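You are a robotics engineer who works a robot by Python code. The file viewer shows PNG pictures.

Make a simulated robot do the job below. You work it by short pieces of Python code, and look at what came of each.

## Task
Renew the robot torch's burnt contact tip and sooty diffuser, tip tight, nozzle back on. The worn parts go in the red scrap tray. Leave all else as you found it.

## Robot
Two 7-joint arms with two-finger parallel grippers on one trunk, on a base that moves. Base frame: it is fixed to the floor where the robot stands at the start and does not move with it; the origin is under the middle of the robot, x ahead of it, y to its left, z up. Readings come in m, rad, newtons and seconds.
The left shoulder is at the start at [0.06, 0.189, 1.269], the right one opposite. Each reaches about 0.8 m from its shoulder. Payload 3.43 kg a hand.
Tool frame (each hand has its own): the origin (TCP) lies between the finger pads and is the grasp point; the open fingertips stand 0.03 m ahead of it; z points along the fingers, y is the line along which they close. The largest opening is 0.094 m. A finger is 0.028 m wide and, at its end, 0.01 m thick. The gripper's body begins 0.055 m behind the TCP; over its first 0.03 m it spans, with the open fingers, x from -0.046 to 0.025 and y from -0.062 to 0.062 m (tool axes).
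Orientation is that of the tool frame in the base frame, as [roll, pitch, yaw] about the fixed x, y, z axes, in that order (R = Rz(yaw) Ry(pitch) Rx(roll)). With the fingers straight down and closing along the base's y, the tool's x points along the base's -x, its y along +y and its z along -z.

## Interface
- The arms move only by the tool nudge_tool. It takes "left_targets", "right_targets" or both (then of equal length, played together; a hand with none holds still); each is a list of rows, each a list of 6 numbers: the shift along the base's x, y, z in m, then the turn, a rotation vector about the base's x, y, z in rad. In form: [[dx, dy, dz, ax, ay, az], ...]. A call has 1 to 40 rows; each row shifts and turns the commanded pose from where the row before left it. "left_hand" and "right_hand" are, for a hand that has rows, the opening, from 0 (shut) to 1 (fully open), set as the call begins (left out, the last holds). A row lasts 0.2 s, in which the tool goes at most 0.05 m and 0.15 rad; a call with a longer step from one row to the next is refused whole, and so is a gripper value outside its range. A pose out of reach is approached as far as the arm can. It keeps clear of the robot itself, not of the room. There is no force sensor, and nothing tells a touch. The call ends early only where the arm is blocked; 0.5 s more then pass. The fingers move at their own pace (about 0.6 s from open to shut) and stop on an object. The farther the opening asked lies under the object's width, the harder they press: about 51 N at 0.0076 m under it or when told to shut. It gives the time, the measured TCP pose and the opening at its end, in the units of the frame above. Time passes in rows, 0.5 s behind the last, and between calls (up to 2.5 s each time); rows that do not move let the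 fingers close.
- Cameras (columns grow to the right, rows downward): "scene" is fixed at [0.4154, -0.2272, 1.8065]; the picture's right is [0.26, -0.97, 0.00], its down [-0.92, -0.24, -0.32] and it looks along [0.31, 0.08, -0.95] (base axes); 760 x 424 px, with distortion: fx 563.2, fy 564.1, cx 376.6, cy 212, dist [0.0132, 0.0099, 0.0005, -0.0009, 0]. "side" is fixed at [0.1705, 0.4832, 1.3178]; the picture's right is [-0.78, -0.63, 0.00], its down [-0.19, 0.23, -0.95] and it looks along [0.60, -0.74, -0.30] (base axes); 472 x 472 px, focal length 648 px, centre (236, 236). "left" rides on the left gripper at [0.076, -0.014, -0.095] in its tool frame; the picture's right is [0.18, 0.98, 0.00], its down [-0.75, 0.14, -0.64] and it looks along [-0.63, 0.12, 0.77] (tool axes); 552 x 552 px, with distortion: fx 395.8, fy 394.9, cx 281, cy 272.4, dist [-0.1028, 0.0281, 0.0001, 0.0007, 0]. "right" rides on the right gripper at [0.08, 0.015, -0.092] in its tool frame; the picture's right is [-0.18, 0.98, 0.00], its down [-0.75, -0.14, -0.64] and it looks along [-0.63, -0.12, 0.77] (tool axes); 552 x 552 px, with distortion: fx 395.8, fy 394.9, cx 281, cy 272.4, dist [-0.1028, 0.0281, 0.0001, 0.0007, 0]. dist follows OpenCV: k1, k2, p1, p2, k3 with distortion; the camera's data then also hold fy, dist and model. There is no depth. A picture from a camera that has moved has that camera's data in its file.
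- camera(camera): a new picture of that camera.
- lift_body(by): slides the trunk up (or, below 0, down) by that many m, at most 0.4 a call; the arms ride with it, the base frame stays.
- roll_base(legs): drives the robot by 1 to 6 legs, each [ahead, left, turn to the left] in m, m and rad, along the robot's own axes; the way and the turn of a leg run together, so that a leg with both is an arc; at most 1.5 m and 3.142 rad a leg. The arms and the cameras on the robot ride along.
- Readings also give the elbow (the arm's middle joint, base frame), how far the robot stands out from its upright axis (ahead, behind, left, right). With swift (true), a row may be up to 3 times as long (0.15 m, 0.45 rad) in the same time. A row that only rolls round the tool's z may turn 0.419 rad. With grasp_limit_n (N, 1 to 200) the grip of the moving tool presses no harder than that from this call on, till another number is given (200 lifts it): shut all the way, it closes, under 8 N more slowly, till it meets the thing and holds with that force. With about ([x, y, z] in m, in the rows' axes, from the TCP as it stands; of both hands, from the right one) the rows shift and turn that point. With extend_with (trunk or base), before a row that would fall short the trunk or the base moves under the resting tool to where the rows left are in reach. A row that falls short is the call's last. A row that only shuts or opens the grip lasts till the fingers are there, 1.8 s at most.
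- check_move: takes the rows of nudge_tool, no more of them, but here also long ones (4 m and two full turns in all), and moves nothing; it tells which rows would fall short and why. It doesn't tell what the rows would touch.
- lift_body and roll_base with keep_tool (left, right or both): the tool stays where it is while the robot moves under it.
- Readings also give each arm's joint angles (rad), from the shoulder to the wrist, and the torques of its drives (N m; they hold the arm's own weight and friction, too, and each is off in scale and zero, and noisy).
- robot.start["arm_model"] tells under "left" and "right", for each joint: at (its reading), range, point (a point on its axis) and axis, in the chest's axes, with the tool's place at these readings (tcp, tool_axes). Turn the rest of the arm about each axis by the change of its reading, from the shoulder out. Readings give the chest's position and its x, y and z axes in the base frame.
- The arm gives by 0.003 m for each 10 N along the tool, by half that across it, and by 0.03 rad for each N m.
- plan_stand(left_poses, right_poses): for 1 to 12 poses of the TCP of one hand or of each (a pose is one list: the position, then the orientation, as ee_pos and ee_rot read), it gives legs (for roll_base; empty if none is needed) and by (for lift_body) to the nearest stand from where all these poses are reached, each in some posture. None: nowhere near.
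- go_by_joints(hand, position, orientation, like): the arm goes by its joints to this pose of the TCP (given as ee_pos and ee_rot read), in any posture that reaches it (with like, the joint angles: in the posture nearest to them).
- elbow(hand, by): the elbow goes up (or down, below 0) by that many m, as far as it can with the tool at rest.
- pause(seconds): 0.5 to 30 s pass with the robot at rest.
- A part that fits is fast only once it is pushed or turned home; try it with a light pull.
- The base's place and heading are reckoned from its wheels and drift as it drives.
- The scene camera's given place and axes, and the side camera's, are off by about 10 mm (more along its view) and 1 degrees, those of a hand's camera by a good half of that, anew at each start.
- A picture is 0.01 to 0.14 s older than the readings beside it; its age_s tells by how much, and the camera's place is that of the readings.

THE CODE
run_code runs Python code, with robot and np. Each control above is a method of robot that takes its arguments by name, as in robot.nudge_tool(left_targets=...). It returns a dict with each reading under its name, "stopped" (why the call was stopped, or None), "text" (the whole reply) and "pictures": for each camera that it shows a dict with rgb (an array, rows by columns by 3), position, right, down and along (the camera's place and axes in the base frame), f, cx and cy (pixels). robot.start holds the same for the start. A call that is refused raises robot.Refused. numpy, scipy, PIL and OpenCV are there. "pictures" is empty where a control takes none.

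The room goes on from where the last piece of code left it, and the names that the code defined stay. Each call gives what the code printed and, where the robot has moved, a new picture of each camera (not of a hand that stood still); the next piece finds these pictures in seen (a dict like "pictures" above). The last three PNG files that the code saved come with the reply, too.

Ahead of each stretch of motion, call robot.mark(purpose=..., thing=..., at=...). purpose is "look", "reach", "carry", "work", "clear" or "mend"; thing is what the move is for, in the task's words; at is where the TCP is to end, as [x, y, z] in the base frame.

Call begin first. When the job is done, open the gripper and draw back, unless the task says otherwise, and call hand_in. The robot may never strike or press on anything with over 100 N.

Request:
begin()

```text
The code runs in /workdir/runs/start0.
t: 0.0
left_ee_pos: [0.4076, 0.0697, 1.1501]
left_ee_rot: [3.141, -0.002, -3.14]
left_grip_width: 0.0937
left_joint angles: [-0.33, 0.293, 0.283, 1.843, 0.0, 0.723, 0.33]
left_joint torques: [-0.86, -12.85, -7.11, -3.99, 0.0, -0.02, -0.04]
left_elbow: [0.2117, 0.1373, 1.5341]
right_ee_pos: [0.3904, -0.2757, 1.2336]
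right_ee_rot: [3.141, 0.001, -3.141]
right_grip_width: 0.0941
right_joint angles: [0.255, 0.176, 0.073, 1.951, 0.0, 0.941, -0.255]
right_joint torques: [-0.24, -8.69, -6.64, -4.79, 0.01, 0.03, -0.04]
right_elbow: [0.1552, -0.2119, 1.5712]
trunk travel left (down, up): [-0.841, 0.149]
robot x, y, heading: [-0.0018, 0.0014, 0.002]
stands out: [0.46, 0.23, 0.271, 0.337]
chest position: [0.0017, -0.0007, 1.2694]
chest axes: [[1.0, 0.0, -0.0013], [0.0, 1.0, 0.0005], [0.0013, -0.0005, 1.0]]
at 0 s; pictures: scene, right, left, side
```

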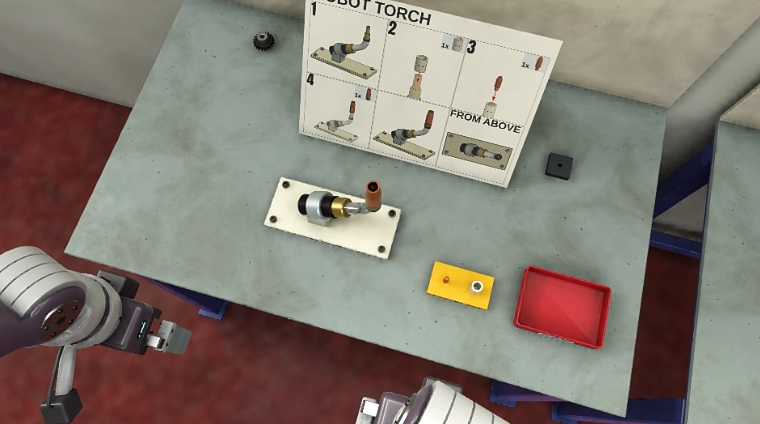

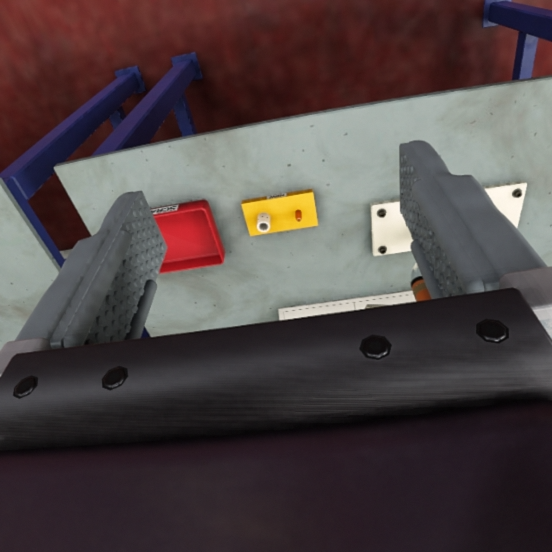

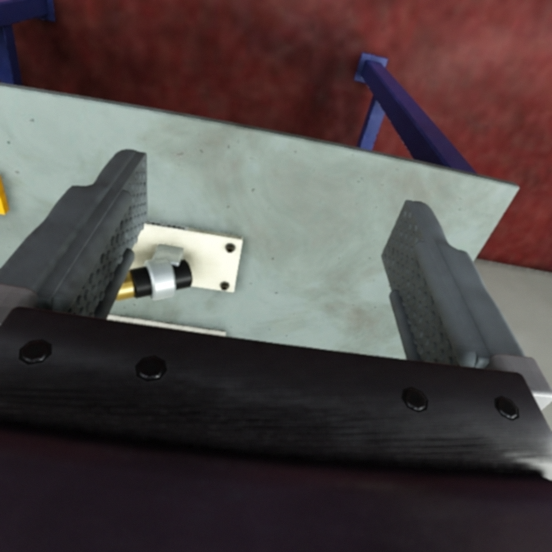

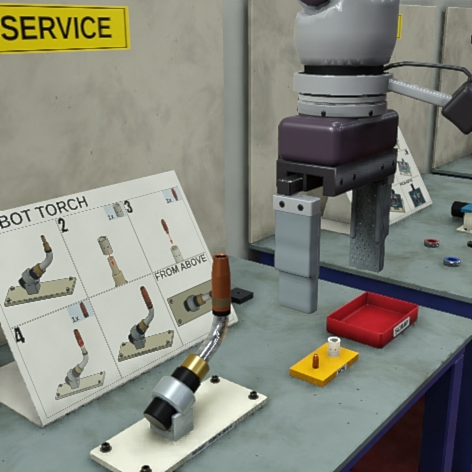

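```python
from PIL import Image
import cv2
S=robot.start
print(S.keys())
for k,p in S['pictures'].items():
    print(k,{a:(b if a!='rgb' else b.shape) for a,b in p.items()})
print(S['arm_model'])
def crop(p,box,sc,name):
    im=Image.fromarray(p['rgb']).crop(box)
    im=im.resize((im.width*sc,im.height*sc),Image.BICUBIC); im.save(name)
P=S['pictures']
crop(P['scene'],(290,0,580,200),4,'a.png')
crop(P['side'],(0,160,260,440),4,'b.png')
crop(P['scene'],(250,160,630,360),3,'c.png')
```

```text
dict_keys(['stopped', 'text', 't', 'left_ee_pos', 'left_ee_rot', 'left_grip_width', 'left_joint angles', 'left_joint torques', 'left_elbow', 'right_ee_pos', 'right_ee_rot', 'right_grip_width', 'right_joint angles', 'right_joint torques', 'right_elbow', 'trunk travel left (down, up)', 'robot x, y, heading', 'stands out', 'chest position', 'chest axes', 'pictures', 'arm_model'])
scene {'position': array([ 0.4154, -0.2272,  1.8065]), 'right': array([ 0.2582, -0.9661,  0.    ]), 'down': array([-0.9156, -0.2447, -0.319 ]), 'along': array([ 0.3081,  0.0824, -0.9478]), 'f': 563.2, 'cx': 376.6, 'cy': 212.0, 'fy': 564.1, 'dist': array([ 0.0132,  0.0099,  0.0005, -0.0009,  0.    ]), 'model': 'radial', 'age_s': 0.116, 'rgb': (424, 760, 3)}
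right {'position': array([ 0.3098, -0.2588,  1.325 ]), 'right': array([0.1842, 0.9829, 0.0016]), 'down': array([ 0.7533, -0.1422,  0.6421]), 'along': array([ 0.6313, -0.1171, -0.7667]), 'f': 395.8, 'cx': 281.0, 'cy': 272.4, 'fy': 394.9, 'dist': array([-1.028e-01,  2.810e-02,  1.000e-04,  7.000e-04,  0.000e+00]), 'model': 'radial', 'age_s': 0.117, 'rgb': (552, 552, 3)}
left {'position': array([0.3324, 0.0544, 1.2443]), 'right': array([-0.1843,  0.9829,  0.0022]), 'down': array([0.7544, 0.14  , 0.6413]), 'along': array([ 0.63  ,  0.1198, -0.7672]), 'f': 395.8, 'cx': 281.0, 'cy': 272.4, 'fy': 394.9, 'dist': array([-1.028e-01,  2.810e-02,  1.000e-04,  7.000e-04,  0.000e+00]), 'model': 'radial', 'age_s': 0.107, 'rgb': (552, 552, 3)}
side {'position': array([0.1705, 0.4832, 1.3178]), 'right': array([-0.7795, -0.6264,  0.    ]), 'down': array([-0.1888,  0.235 , -0.9535]), 'along': array([ 0.5973, -0.7432, -0.3015]), 'f': 648.4, 'cx': 236.0, 'cy': 236.0, 'age_s': 0.1, 'rgb': (472, 472, 3)}
{'left': {'at': [-0.32987, 0.29287, 0.28257, 1.84359, -0.00017, 0.72204, 0.33004], 'range': [[-2.25147, 2.25147], [-0.31416, 2.70526], [-0.45379, 1.65806], [0.03491, 2.56563], [-2.86234, 2.86234], [-2.00713, 0.95993], [-3.00197, 3.00197]], 'point': [[0.0585, 0.1895, -0.0996], [0.0584, 0.1895, 0.0004], [0.1015, 0.1747, 0.1524], [0.2107, 0.1374, 0.2669], [0.2895, 0.1104, 0.225], [0.4047, 0.0709, 0.0872], [0.4048, 0.0709, 0.0172]], 'axis': [[-0.0013, 0.0005, 1.0], [0.3239, 0.9461, -0.0001], [0.3239, 0.9461, -0.0001], [0.3239, 0.9461, -0.0001], [-0.6265, 0.2146, 0.7493], [0.3241, 0.946, 0.0001], [-0.0016, 0.0005, 1.0]], 'slides': [False, False, False, False, False, False, False], 'tcp': [0.405, 0.0708, -0.1178], 'tool_axes': [[-1.0, 0.0, -0.0016], [0.0, 1.0, -0.0005], [0.0016, -0.0005, -1.0]]}, 'right':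 {'at': [0.25499, 0.17558, 0.07383, 1.95058, 0.0, 0.94108, -0.25499], 'range': [[-2.25147, 2.25147], [-0.31416, 2.70526], [-0.45379, 1.65806], [0.03491, 2.56563], [-2.86234, 2.86234], [-2.00713, 0.95993], [-3.00197, 3.00197]], 'point': [[0.0585, -0.1882, -0.0994], [0.0584, -0.1881, 0.0006], [0.085, -0.1951, 0.1569], [0.1552, -0.2133, 0.3023], [0.2427, -0.2361, 0.2796], [0.3867, -0.2737, 0.1716], [0.3869, -0.2738, 0.1016]], 'axis': [[0.0013, -0.0005, -1.0], [0.2522, 0.9677, -0.0002], [0.2522, 0.9677, -0.0002], [0.2522, 0.9677, -0.0002], [0.7832, -0.2043, -0.5873], [0.2522, 0.9677, -0.0002], [0.0018, -0.0007, -1.0]], 'slides': [False, False, False, False, False, False, False], 'tcp': [0.3871, -0.2738, -0.0334], 'tool_axes': [[-1.0, 0.0, -0.0018], [0.0001, 1.0, -0.0007], [0.0018, -0.0007, -1.0]]}}
at 0 s; pictures: a.png, b.png, c.png
```

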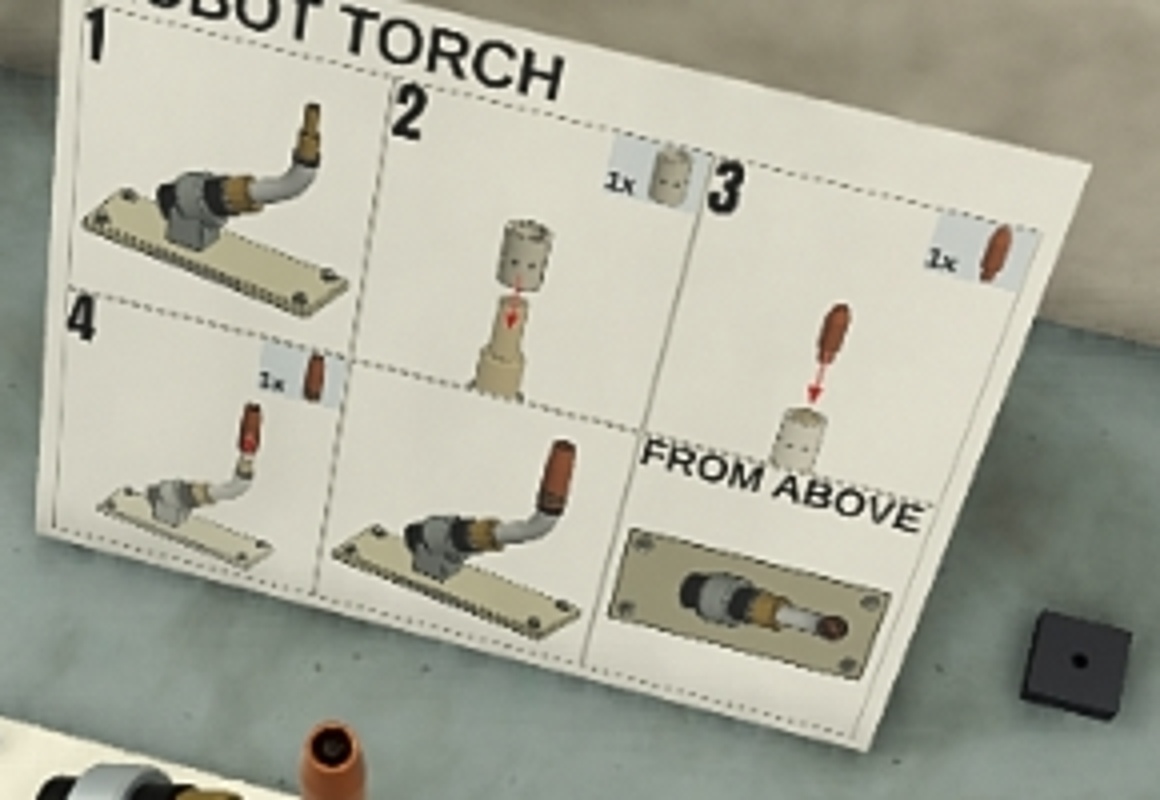

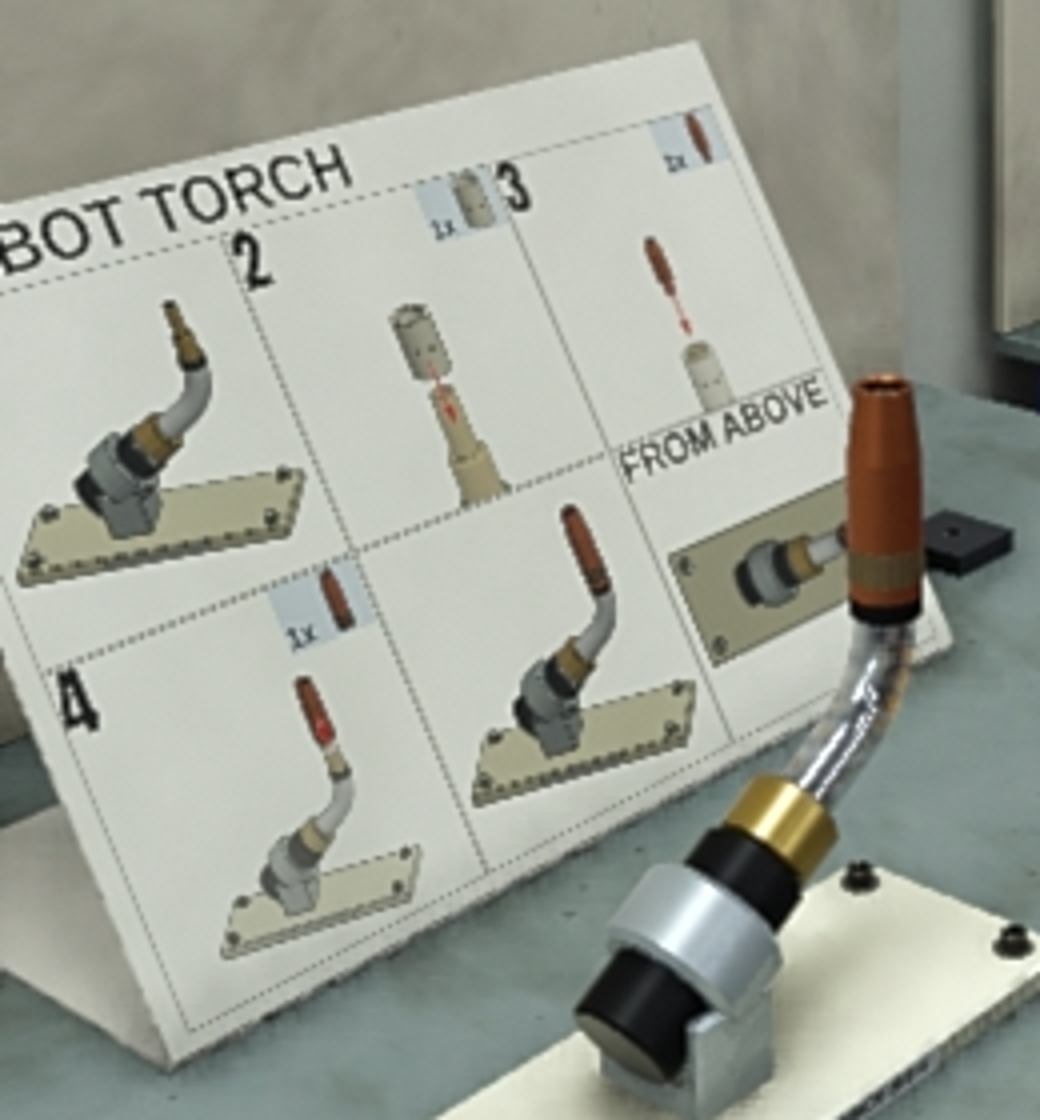

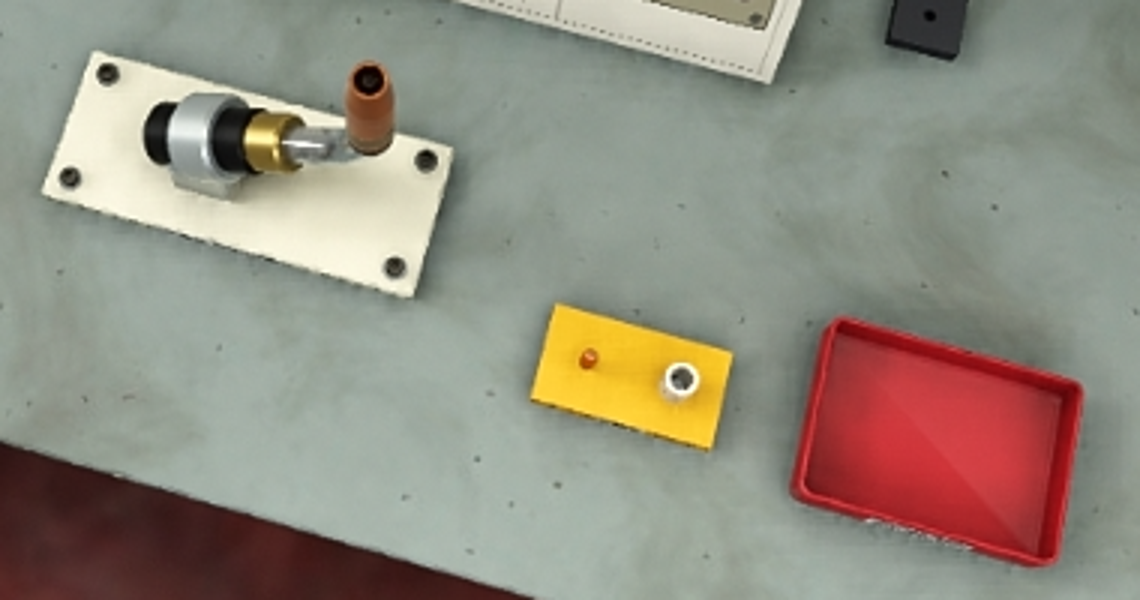

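```python
crop(P['side'],(270,280,430,400),7,'a.png')
crop(P['right'],(140,170,440,310),4,'b.png')
crop(P['side'],(170,240,270,400),7,'c.png')
```

```text
at 0 s; pictures: a.png, b.png, c.png
```

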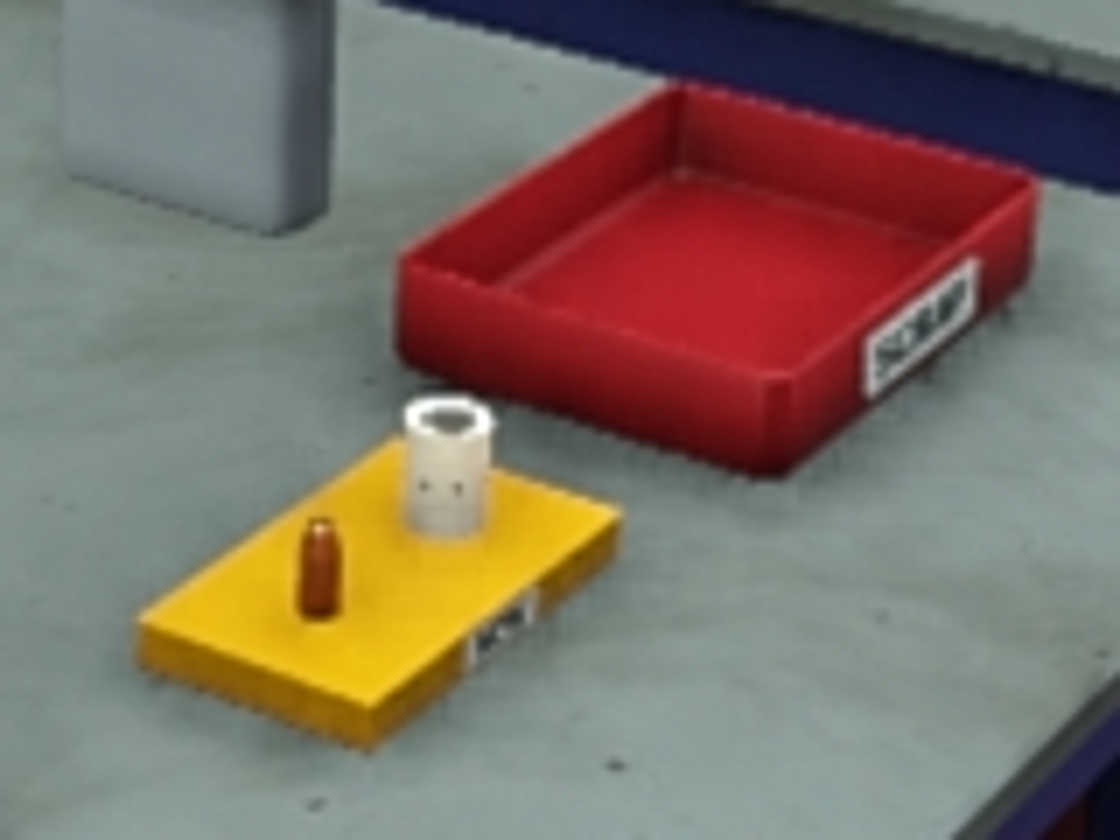

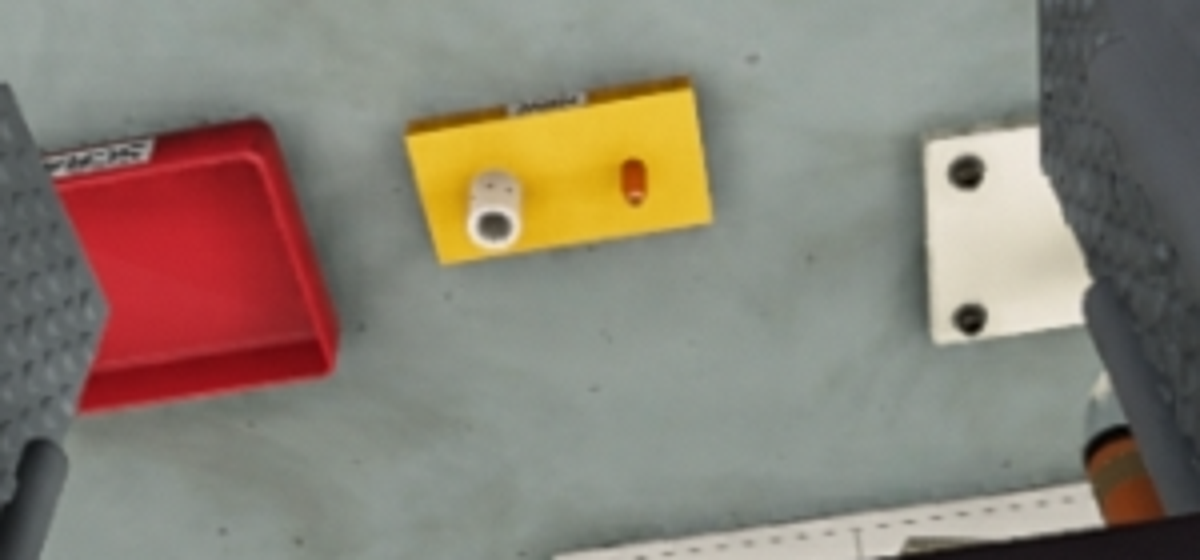

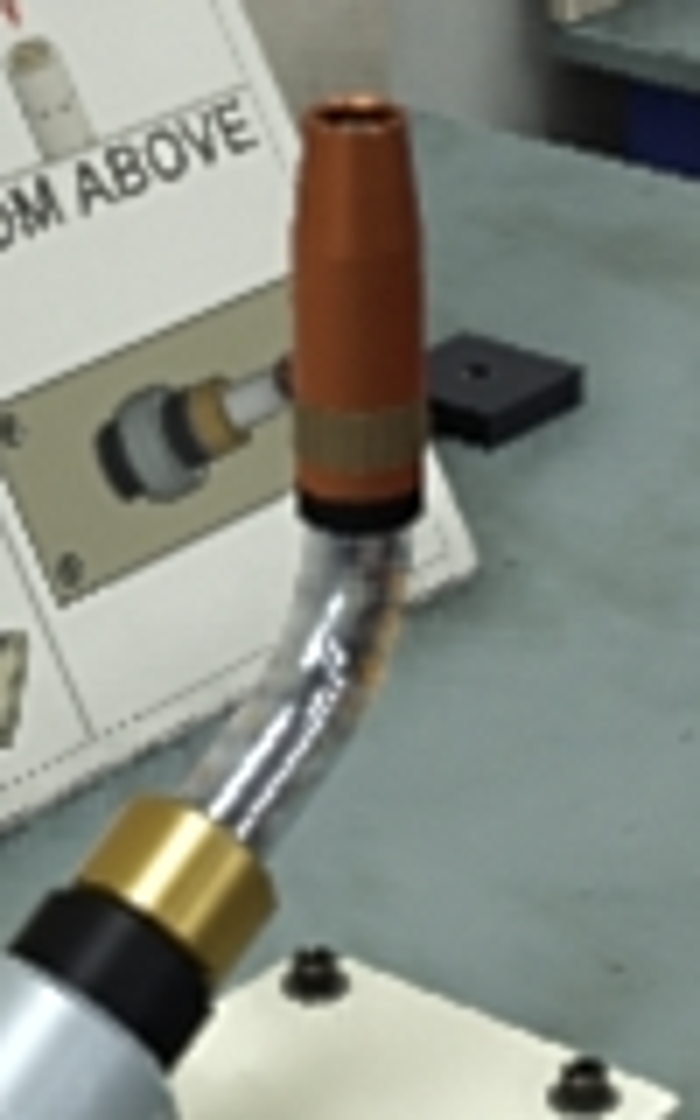

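```python
from scipy.spatial.transform import Rotation as Rot
from scipy.optimize import least_squares
np.set_printoptions(precision=4,suppress=True,linewidth=150)
def Kd(p):
    K=np.array([[p['f'],0,p['cx']],[0,p.get('fy',p['f']),p['cy']],[0,0,1.]])
    return K,np.array(p.get('dist',np.zeros(5)),float)
def Rc(p):
    M=np.array([p['right'],p['down'],p['along']],float).T
    u,s,vt=np.linalg.svd(M); return u@vt
def ray(p,uv):
    K,d=Kd(p)
    n=cv2.undistortPointsIter(np.array([[uv]],float),K,d,None,None,(3,50,1e-10))[0,0]
    v=Rc(p)@np.array([n[0],n[1],1.]); return np.array(p['position'],float),v/np.linalg.norm(v)
def proj(p,X):
    K,d=Kd(p); X=np.atleast_2d(X)
    Xc=(X-p['position'])@Rc(p)
    return cv2.projectPoints(Xc,np.zeros(3),np.zeros(3),K,d)[0][:,0].squeeze()
def tri(obs):
    A=np.zeros((3,3));b=np.zeros(3)
    rs=[ray(p,uv) for p,uv in obs]
    for o,v in rs:
        M=np.eye(3)-np.outer(v,v);A+=M;b+=M@o
    X=np.linalg.solve(A,b)
    return X,[round(float(np.linalg.norm(np.cross(X-o,v))),4) for o,v in rs]
def onz(p,uv,z):
    o,v=ray(p,uv); return o+v*(z-o[2])/v[2]
sc,sd,R0,L0=P['scene'],P['side'],P['right'],P['left']
pts={
'noz_top':[(sc,(250+370/3,160+78/3)),(sd,(170+355/7,240+112/7))],
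'dif_top':[(sc,(250+682/3,160+378/3)),(sd,(270+450/7,280+415/7)),(R0,(140+494/4,170+225/4))],
'tip_top':[(sc,(250+590/3,160+353/3)),(sd,(270+321/7,280+522/7)),(R0,(140+636/4,170+200/4))],
'y_nl':[(sc,(250+531/3,160+398/3)),(sd,(270+372/7,280+708/7)),(R0,(140+692/4,170+86/4))],
'y_nr':[(sc,(250+712/3,160+448/3)),(sd,(270+624/7,280+512/7)),(R0,(140+406/4,170+134/4))],
'y_fl':[(sc,(250+556/3,160+304/3)),(sd,(270+138/7,280+622/7)),(R0,(140+713/4,170+221/4))],
'y_fr':[(sc,(250+733/3,160+352/3)),(sd,(270+398/7,280+438/7)),(R0,(140+441/4,170+265/4))],
'b_nr':[(sc,(250+395/3,160+266/3)),(sd,(170+583/7,240+1075/7)),(R0,(140+966/4,170+172/4))],
'b_fr':[(sc,(250+426/3,160+159/3)),(sd,(170+315/7,240+965/7)),(R0,(140+970/4,170+319/4))],
'b_nl':[(sc,(250+70/3,160+176/3)),(R0,(517,193)),(L0,(230,247)),(sd,(146,467))],
'b_fl':[(sc,(250+108/3,160+73/3)),(L0,(224.5,286)),(sd,(106,445))],
}
for k,o in pts.items(): print(k,*tri(o))
```

```text
noz_top [ 0.7043 -0.1455  1.0296] [0.0018, 0.0018]
dif_top [ 0.6338 -0.3454  0.8419] [0.0098, 0.0065, 0.0146]
tip_top [ 0.6353 -0.2921  0.8369] [0.01, 0.0059, 0.014]
y_nl [ 0.6049 -0.2657  0.8142] [0.0105, 0.0054, 0.0141]
y_nr [ 0.6035 -0.3736  0.8166] [0.0102, 0.0056, 0.0141]
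y_fl [ 0.6654 -0.2664  0.8128] [0.0095, 0.0059, 0.014]
y_fr [ 0.6641 -0.3747  0.8152] [0.0089, 0.0062, 0.0136]
b_nr [ 0.6607 -0.1679  0.8167] [0.0108, 0.0067, 0.016]
b_fr [ 0.7329 -0.1683  0.8151] [0.0098, 0.0074, 0.0159]
b_nl [0.6632 0.0417 0.8112] [0.0134, 0.0149, 0.0067, 0.0096]
b_fl [0.7417 0.04   0.8107] [0.0063, 0.0104, 0.0061]
at 0 s; pictures: none, as the robot has not moved
```

```python
for n,uv in dict(tl=(66,251),tr=(625,416),far_r=(666,109),tray_nl=(514,324),tray_nr=(601,348),tray_fr=(611,288),tray_fl=(528,266),card_bl=(299,133),card_br=(507,187),blk=(559,165)).items():
    print(n,onz(sc,uv,0.80 if not n.startswith('tray') else 0.83))
print('card top right',tri([(sc,(562.5,41)),(sd,(174,170.5))]))
print('card bot left',tri([(sc,(299,133)),(sd,(43,426))]))
print('card bot right',tri([(sc,(507,187)),(sd,(238,321))]))
dn=[np.pi,0,np.pi]
lp=[[0.70,-0.145,1.0]+dn,[0.70,-0.145,1.12]+dn]
rp=[[0.70,-0.145,1.02]+dn,[0.70,-0.145,1.1]+dn,[0.635,-0.29,0.85]+dn,[0.635,-0.345,0.85]+dn,[0.63,-0.5,0.86]+dn]
r=robot.plan_stand(left_poses=lp,right_poses=rp);print(r['text'])
```

```text
tl [0.5232 0.3904 0.8   ]
tr [ 0.5027 -0.6345  0.8   ]
far_r [ 1.1022 -0.6434  0.8   ]
tray_nl [ 0.5985 -0.422   0.83  ]
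tray_nr [ 0.5972 -0.5708  0.83  ]
tray_fr [ 0.7036 -0.574   0.83  ]
tray_fl [ 0.7048 -0.4274  0.83  ]
card_bl [0.862 0.051 0.8  ]
card_br [ 0.8558 -0.3678  0.8   ]
blk [ 0.9267 -0.4566  0.8   ]
card top right (array([ 0.9973, -0.366 ,  1.0707]), [0.0024, 0.0024])
card bot left (array([0.8602, 0.0497, 0.8015]), [0.0013, 0.0013])
card bot right (array([ 0.8502, -0.3668,  0.8103]), [0.0011, 0.0011])
legs: [[0.3, -0.075, 0.0]]
by: 0.0
at 0 s; pictures: scene, side
```

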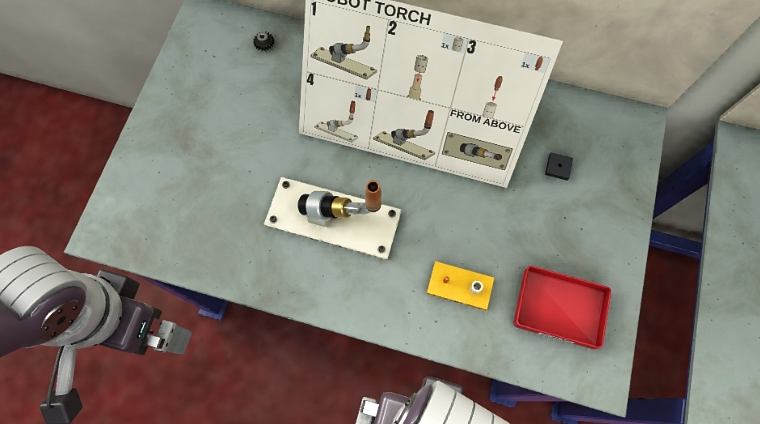

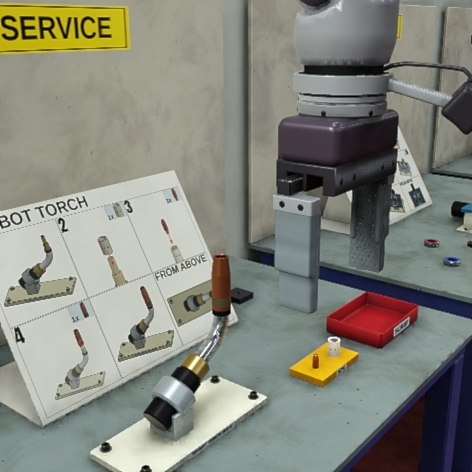

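```python
AM=S['arm_model']
def fk(hand,q,full=False):
    m=AM[hand];Rm=np.eye(3);t=np.zeros(3);pts=[];axs=[]
    for i in range(7):
        a=np.array(m['axis'][i]);a/=np.linalg.norm(a);p=np.array(m['point'][i])
        pts.append(Rm@p+t);axs.append(Rm@a)
        Ri=Rot.from_rotvec(a*(q[i]-m['at'][i])).as_matrix()
        t=t+Rm@(p-Ri@p);Rm=Rm@Ri
    X=Rm@np.array(m['tcp'])+t;Rt=Rm@np.array(m['tool_axes']).T
    return (X,Rt,np.array(pts),np.array(axs)) if full else (X,Rt)
def Rdown(yaw=0): return Rot.from_euler('xyz',[np.pi,0,np.pi+yaw]).as_matrix()
def ik(hand,X,Rt,q0=None):
    m=AM[hand];lo,hi=np.array(m['range']).T
    q0=np.array(m['at'] if q0 is None else q0)
    def f(q):
        x,r=fk(hand,q);mid=(lo+hi)/2
        return np.r_[(x-X)*100,Rot.from_matrix(r@Rt.T).as_rotvec()*30,0.02*((q-mid)/(hi-lo)*2)**3]
    s=least_squares(f,np.clip(q0,lo+1e-3,hi-1e-3),bounds=(lo,hi));e=f(s.x)
    return s.x,np.linalg.norm(e[:3])/100,np.minimum(s.x-lo,hi-s.x).min()
T={'left':[[0.70,-0.145,1.0],[0.70,-0.145,1.11],[0.66,0.1,1.1]],'right':[[0.70,-0.145,1.02],[0.70,-0.145,1.1],[0.635,-0.29,0.85],[0.635,-0.345,0.85],[0.65,-0.49,0.85]]}
for bx,by,bz in [(0.22,-0.17,0),(0.26,-0.17,0),(0.3,-0.17,0),(0.26,-0.17,0.05),(0.22,-0.2,0.05)]:
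    print(bx,by,bz)
    for h in T:
        for X in T[h]:
            q,e,mg=ik(h,np.array(X)-[bx,by,1.2694+bz],Rdown())
            print('  ',h,X,q.round(2),round(e,4),round(mg,2))
```

```text
0.22 -0.17 0
   left [0.7, -0.145, 1.0] [-0.37  0.91  0.14  1.53 -0.    0.56  0.37] 0.0 0.4
   left [0.7, -0.145, 1.11] [-0.37  0.7   0.07  1.59 -0.    0.78  0.37] 0.0 0.18
   left [0.66, 0.1, 1.1] [ 0.21  0.54  0.14  1.86 -0.    0.6  -0.21] 0.0 0.36
   right [0.7, -0.145, 1.02] [-0.47  0.92  0.11  1.46  0.    0.65  0.47] 0.0 0.31
   right [0.7, -0.145, 1.1] [-0.47  0.77  0.06  1.49  0.    0.82  0.47] 0.0 0.14
   right [0.635, -0.29, 0.85] [-0.19  1.13  0.34  1.59  0.01  0.09  0.18] 0.0 0.79
   right [0.635, -0.345, 0.85] [-0.04  1.11  0.35  1.61  0.01  0.07  0.03] 0.0 0.81
   right [0.65, -0.49, 0.85] [ 0.34  1.18  0.28  1.49  0.    0.19 -0.34] 0.0 0.73
0.26 -0.17 0
   left [0.7, -0.145, 1.0] [-0.41  0.82  0.19  1.69  0.    0.44  0.41] 0.0 0.52
   left [0.7, -0.145, 1.11] [-0.41  0.59  0.1   1.76  0.    0.69  0.41] 0.0 0.27
   left [0.66, 0.1, 1.1] [ 0.23  0.42  0.22  1.99 -0.    0.52 -0.23] 0.0 0.44
   right [0.7, -0.145, 1.02] [-0.51  0.83  0.15  1.62  0.    0.54  0.51] 0.0 0.42
   right [0.7, -0.145, 1.1] [-0.51  0.67  0.09  1.66  0.    0.72  0.51] 0.0 0.24
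   right [0.635, -0.29, 0.85] [-0.21  1.01  0.52  1.63 -0.04 -0.02  0.25] 0.0 0.94
   right [0.635, -0.345, 0.85] [-0.04  0.98  0.57  1.62 -0.02 -0.03  0.06] 0.0 0.94
   right [0.65, -0.49, 0.85] [ 0.38  1.11  0.35  1.61  0.    0.07 -0.38] 0.0 0.81
0.3 -0.17 0
   left [0.7, -0.145, 1.0] [-0.45  0.71  0.28  1.81  0.    0.34  0.45] 0.0 0.62
   left [0.7, -0.145, 1.11] [-0.45  0.49  0.14  1.9   0.    0.61  0.45] 0.0 0.35
   left [0.66, 0.1, 1.1] [ 0.26  0.28  0.32  2.09 -0.    0.45 -0.26] 0.0 0.48
   right [0.7, -0.145, 1.02] [-0.56  0.74  0.2   1.76  0.    0.45  0.56] 0.0 0.51
   right [0.7, -0.145, 1.1] [-0.56  0.58  0.12  1.81  0.    0.63  0.56] 0.0 0.33
   right [0.635, -0.29, 0.85] [-0.24  0.88  0.75  1.62 -0.01 -0.1   0.25] 0.0 0.9
   right [0.635, -0.345, 0.85] [-0.05  0.86  0.78  1.62 -0.01 -0.12  0.05] 0.0 0.87
   right [0.65, -0.49, 0.85] [ 0.42  1.    0.55  1.63  0.   -0.03 -0.43] 0.0 0.94
0.26 -0.17 0.05
   left [0.7, -0.145, 1.0] [-0.41  0.94  0.22  1.62  0.    0.36  0.41] 0.0 0.6
   left [0.7, -0.145, 1.11] [-0.41  0.69  0.15  1.74  0.    0.57  0.41] 0.0 0.39
   left [0.66, 0.1, 1.1] [ 0.23  0.51  0.31  1.93 -0.    0.39 -0.23] 0.0 0.57
   right [0.7, -0.145, 1.02] [-0.51  0.94  0.18  1.56  0.    0.46  0.51] 0.0 0.5
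   right [0.7, -0.145, 1.1] [-0.51  0.76  0.13  1.65  0.    0.6   0.51] 0.0 0.36
   right [0.635, -0.29, 0.85] [-0.21  1.23  0.41  1.56 -0.01 -0.06  0.23] 0.0 0.87
   right [0.635, -0.345, 0.85] [-0.04  1.22  0.44  1.57 -0.01 -0.08  0.05] 0.0 0.89
   right [0.65, -0.49, 0.85] [ 0.38  1.28  0.34  1.47  0.    0.05 -0.38] 0.0 0.79
0.22 -0.2 0.05
   left [0.7, -0.145, 1.0] [-0.31  1.    0.18  1.51 -0.    0.45  0.31] 0.0 0.51
   left [0.7, -0.145, 1.11] [-0.31  0.76  0.11  1.63 -0.    0.64  0.31] 0.0 0.32
   left [0.66, 0.1, 1.1] [ 0.28  0.66  0.18  1.81 -0.    0.5  -0.28] 0.0 0.46
   right [0.7, -0.145, 1.02] [-0.52  1.07  0.11  1.33  0.    0.63  0.52] 0.0 0.33
   right [0.7, -0.145, 1.1] [-0.52  0.91  0.08  1.41  0.    0.76  0.52] 0.0 0.2
   right [0.635, -0.29, 0.85] [-0.27  1.3   0.32  1.43  0.01  0.09  0.26] 0.0 0.77
   right [0.635, -0.345, 0.85] [-0.12  1.28  0.34  1.47  0.01  0.06  0.11] 0.0 0.79
   right [0.65, -0.49, 0.85] [ 0.27  1.32  0.29  1.38  0.    0.15 -0.27] 0.0 0.75
at 0 s; pictures: none, as the robot has not moved
```

```python
LOG=[]   # (tag, reading)
PICS=[]  # (tag, cam, pic, reading)
def keep(tag,r):
    LOG.append((tag,{k:v for k,v in r.items() if k!='pictures'}))
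    for c,p in r.get('pictures',{}).items(): PICS.append((tag,c,p,LOG[-1][1]))
    return r
keep('start',S)
robot.mark(purpose='reach',thing='nozzle',at=[0.648,-0.10,1.15])
r=keep('drive',robot.roll_base(legs=[[0.24,-0.17,0.0]]));print(r['text']);print(r['pictures'].keys())
```

```text
t: 2.5
left_ee_pos: [0.6541, -0.1025, 1.1499]
left_ee_rot: [3.139, -0.004, -3.139]
left_grip_width: 0.0937
left_joint angles: [-0.33, 0.295, 0.281, 1.841, 0.0, 0.724, 0.33]
left_joint torques: [-0.83, -13.45, -7.01, -3.51, -0.04, -0.05, 0.03]
left_elbow: [0.4559, -0.0339, 1.5327]
right_ee_pos: [0.6374, -0.4484, 1.234]
right_ee_rot: [3.14, -0.004, -3.141]
right_grip_width: 0.0941
right_joint angles: [0.255, 0.178, 0.073, 1.948, 0.0, 0.944, -0.255]
right_joint torques: [0.02, -9.19, -6.76, -4.63, 0.03, -0.02, -0.06]
right_elbow: [0.4062, -0.386, 1.5688]
trunk travel left (down, up): [-0.841, 0.149]
robot x, y, heading: [0.2437, -0.1731, 0.002]
stands out: [0.461, 0.259, 0.271, 0.338]
chest position: [0.2484, -0.1747, 1.27]
chest axes: [[1.0, 0.0024, -0.0023], [-0.0024, 1.0, 0.0012], [0.0023, -0.0012, 1.0]]
dict_keys([])
at 2 s; pictures: scene, right, left, side
```

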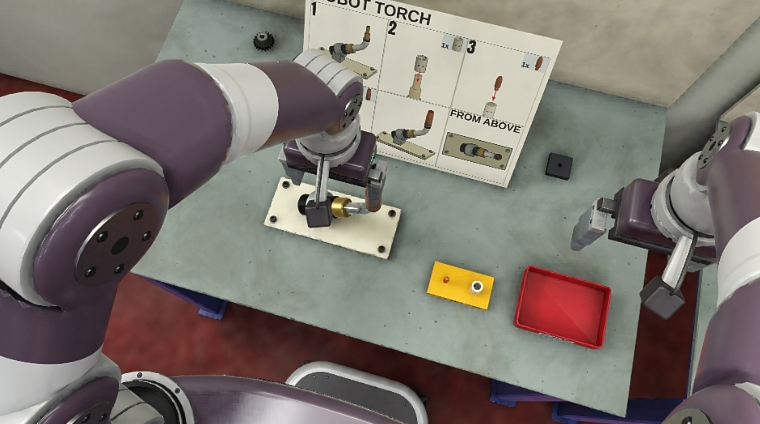

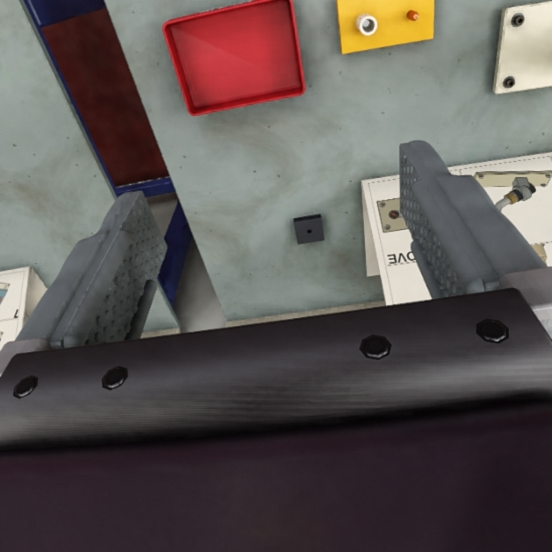

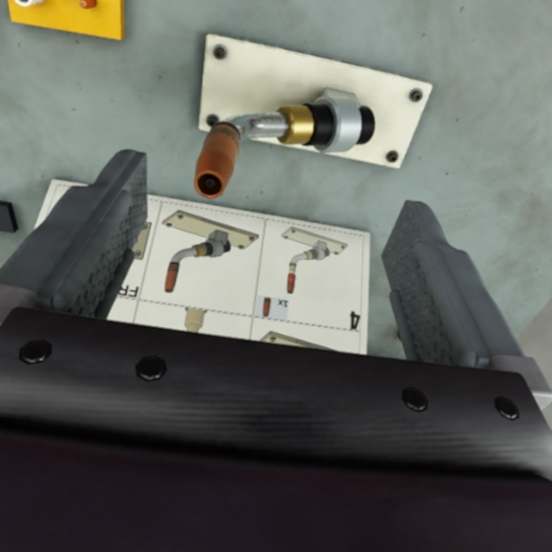

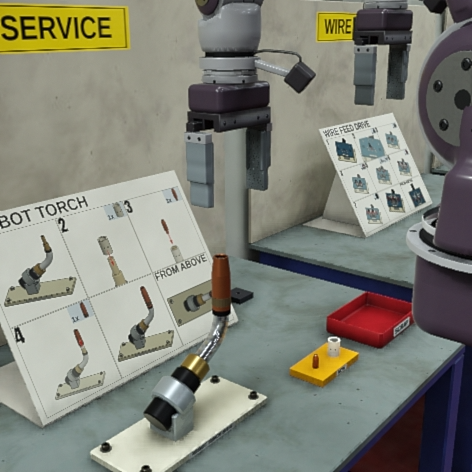

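```python
def pose(r,h): return np.array(r[h+'_ee_pos']),Rot.from_euler('xyz',r[h+'_ee_rot']).as_matrix()
for c,p in seen.items(): PICS.append(('drive',c,p,LOG[-1][1]))
for tag,c,p,rd in PICS:
    if c in('left','right'):
        X,Rt=pose(rd,c)
        print(tag,c,rd[c+'_ee_pos'],rd[c+'_ee_rot'],p['position'],Rt.T@(p['position']-X),(Rt.T@Rc(p)).T.ravel())
print(r['left_joint angles'],r['left_joint torques'])
L1,R1,sc1,sd1=seen['left'],seen['right'],seen['scene'],seen['side']
crop(L1,(170,20,450,220),4,'a.png')
crop(L1,(180,110,260,210),10,'b.png')
crop(sd1,(170,70,330,330),4,'c.png')
```

```text
start right [0.3904, -0.2757, 1.2336] [3.141, 0.001, -3.141] [ 0.3098 -0.2588  1.325 ] [ 0.0805  0.017  -0.0915] [-0.1848  0.9828 -0.0008 -0.7539 -0.1423 -0.6414 -0.6305 -0.1179  0.7672]
start left [0.4076, 0.0697, 1.1501] [3.141, -0.002, -3.14] [0.3324 0.0544 1.2443] [ 0.0754 -0.0151 -0.0941] [ 0.1827  0.9832 -0.0012 -0.7533  0.1392 -0.6427 -0.6318  0.1184  0.7661]
drive right [0.6374, -0.4484, 1.234] [3.14, -0.004, -3.141] [ 0.5576 -0.4322  1.3242] [ 0.0802  0.0164 -0.0899] [-0.182   0.9833 -0.0001 -0.7538 -0.1396 -0.6421 -0.6314 -0.1168  0.7666]
drive left [0.6541, -0.1025, 1.1499] [3.139, -0.004, -3.139] [ 0.5789 -0.1171  1.2455] [ 0.0756 -0.0142 -0.0953] [ 0.1847  0.9828  0.0004 -0.7539  0.1419 -0.6415 -0.6305  0.1182  0.7671]
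[-0.33, 0.295, 0.281, 1.841, 0.0, 0.724, 0.33] [-0.83, -13.45, -7.01, -3.51, -0.04, -0.05, 0.03]
at 2 s; pictures: a.png, b.png, c.png
```

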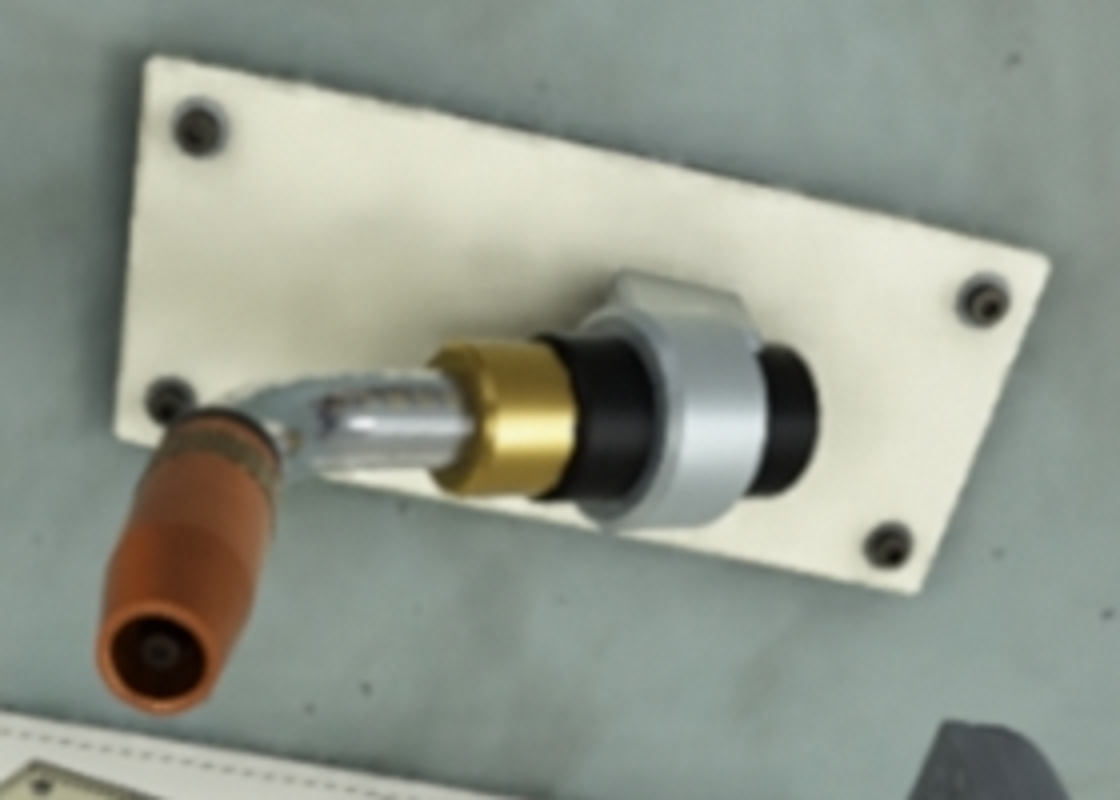

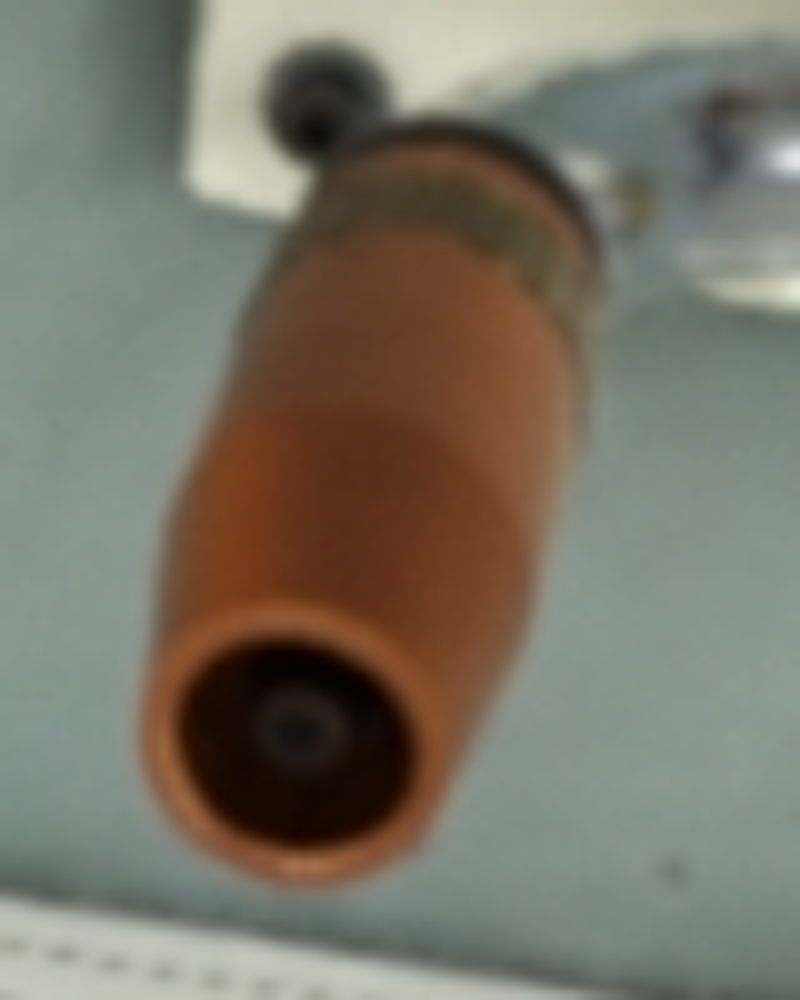

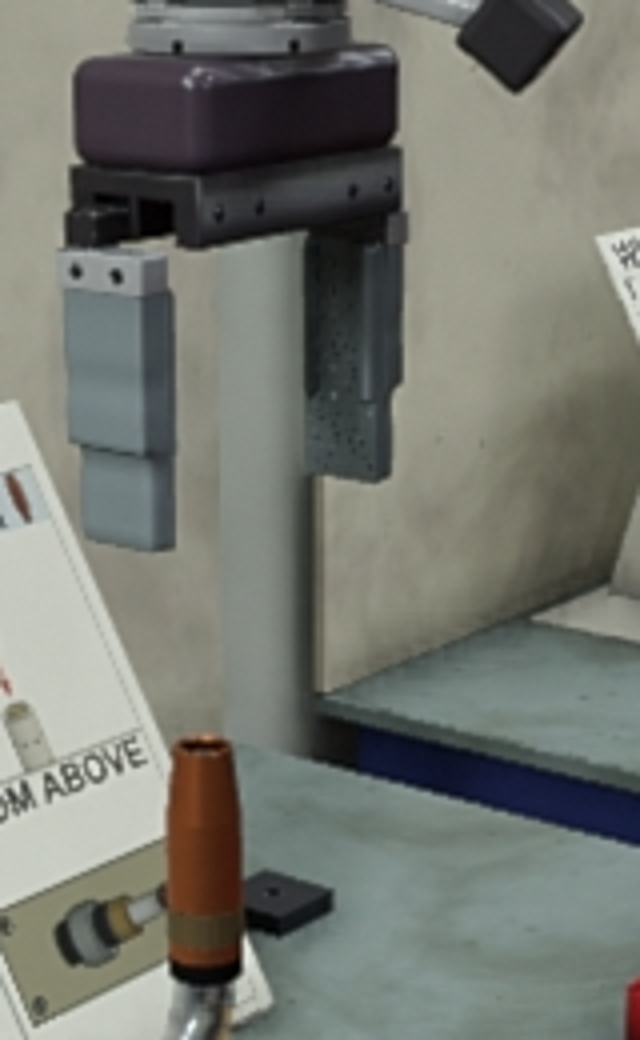

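```python
NOM={}
for h in('left','right'):
    ts=[];Rs=[]
    for tag,c,p,rd in PICS:
        if c==h:
            X,Rt=pose(rd,c);ts.append(Rt.T@(p['position']-X));Rs.append(Rt.T@Rc(p))
    NOM[h]=(np.mean(ts,0),Rot.from_matrix(Rs).mean().as_matrix());print(h,NOM[h])
def toolcam(h,mount=None,p=None):
    t,Rm=mount or NOM[h];q=dict(P[h]);q.update(position=t,right=Rm[:,0],down=Rm[:,1],along=Rm[:,2]);return q
from PIL import ImageDraw
def show(p,box,sc,name,pts=(),lines=(),gain=1,gamma=1,grid=0):
    a=np.clip((p['rgb']/255.)**gamma*gain,0,1)
    im=Image.fromarray((a*255).astype(np.uint8)).crop(box);im=im.resize((im.width*sc,im.height*sc),Image.BICUBIC)
    d=ImageDraw.Draw(im);f=lambda u:((u[0]-box[0])*sc,(u[1]-box[1])*sc)
    for u in pts:
        x,y=f(u);d.line([x-5,y,x+5,y],fill=(0,255,0));d.line([x,y-5,x,y+5],fill=(0,255,0))
    for l in lines: d.line([f(u) for u in l],fill=(0,255,255))
    if grid:
        for u in range(-(-box[0]//grid)*grid,box[2],grid): x=(u-box[0])*sc;d.line([x,0,x,8],fill=(255,255,0));d.text((x+2,8),str(u),fill=(255,255,0))
        for v in range(-(-box[1]//grid)*grid,box[3],grid): y=(v-box[1])*sc;d.line([0,y,8,y],fill=(255,255,0));d.text((10,y-5),str(v),fill=(255,255,0))
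    if name: im.save(name)
    return im
def seg(c,a,b,n=12): return proj(c,np.linspace(a,b,n))
for h,p,nm in(('left',L1,'a.png'),('right',R1,'b.png')):
    c=toolcam(h);ls=[]
    for s in(-1,1):
        y=s*0.047
        ls+=[seg(c,[0.014,y,-0.03],[0.014,y,0.03]),seg(c,[-0.014,y,-0.03],[-0.014,y,0.03]),seg(c,[0.014,y,0.03],[-0.014,y,0.03]),seg(c,[0.014,y,0.03],[0.014,y+s*.01,0.03])]
    show(p,(0,120,552,430),3,nm,lines=ls,gamma=0.6,grid=20)
```

```text
left (array([ 0.0755, -0.0146, -0.0947]), array([[ 0.1837, -0.7536, -0.6311],
       [ 0.983 ,  0.1405,  0.1183],
       [-0.0004, -0.6421,  0.7666]]))
right (array([ 0.0803,  0.0167, -0.0907]), array([[-0.1834, -0.7538, -0.631 ],
       [ 0.983 , -0.1409, -0.1173],
       [-0.0005, -0.6418,  0.7669]]))
at 2 s; pictures: a.png, b.png
```

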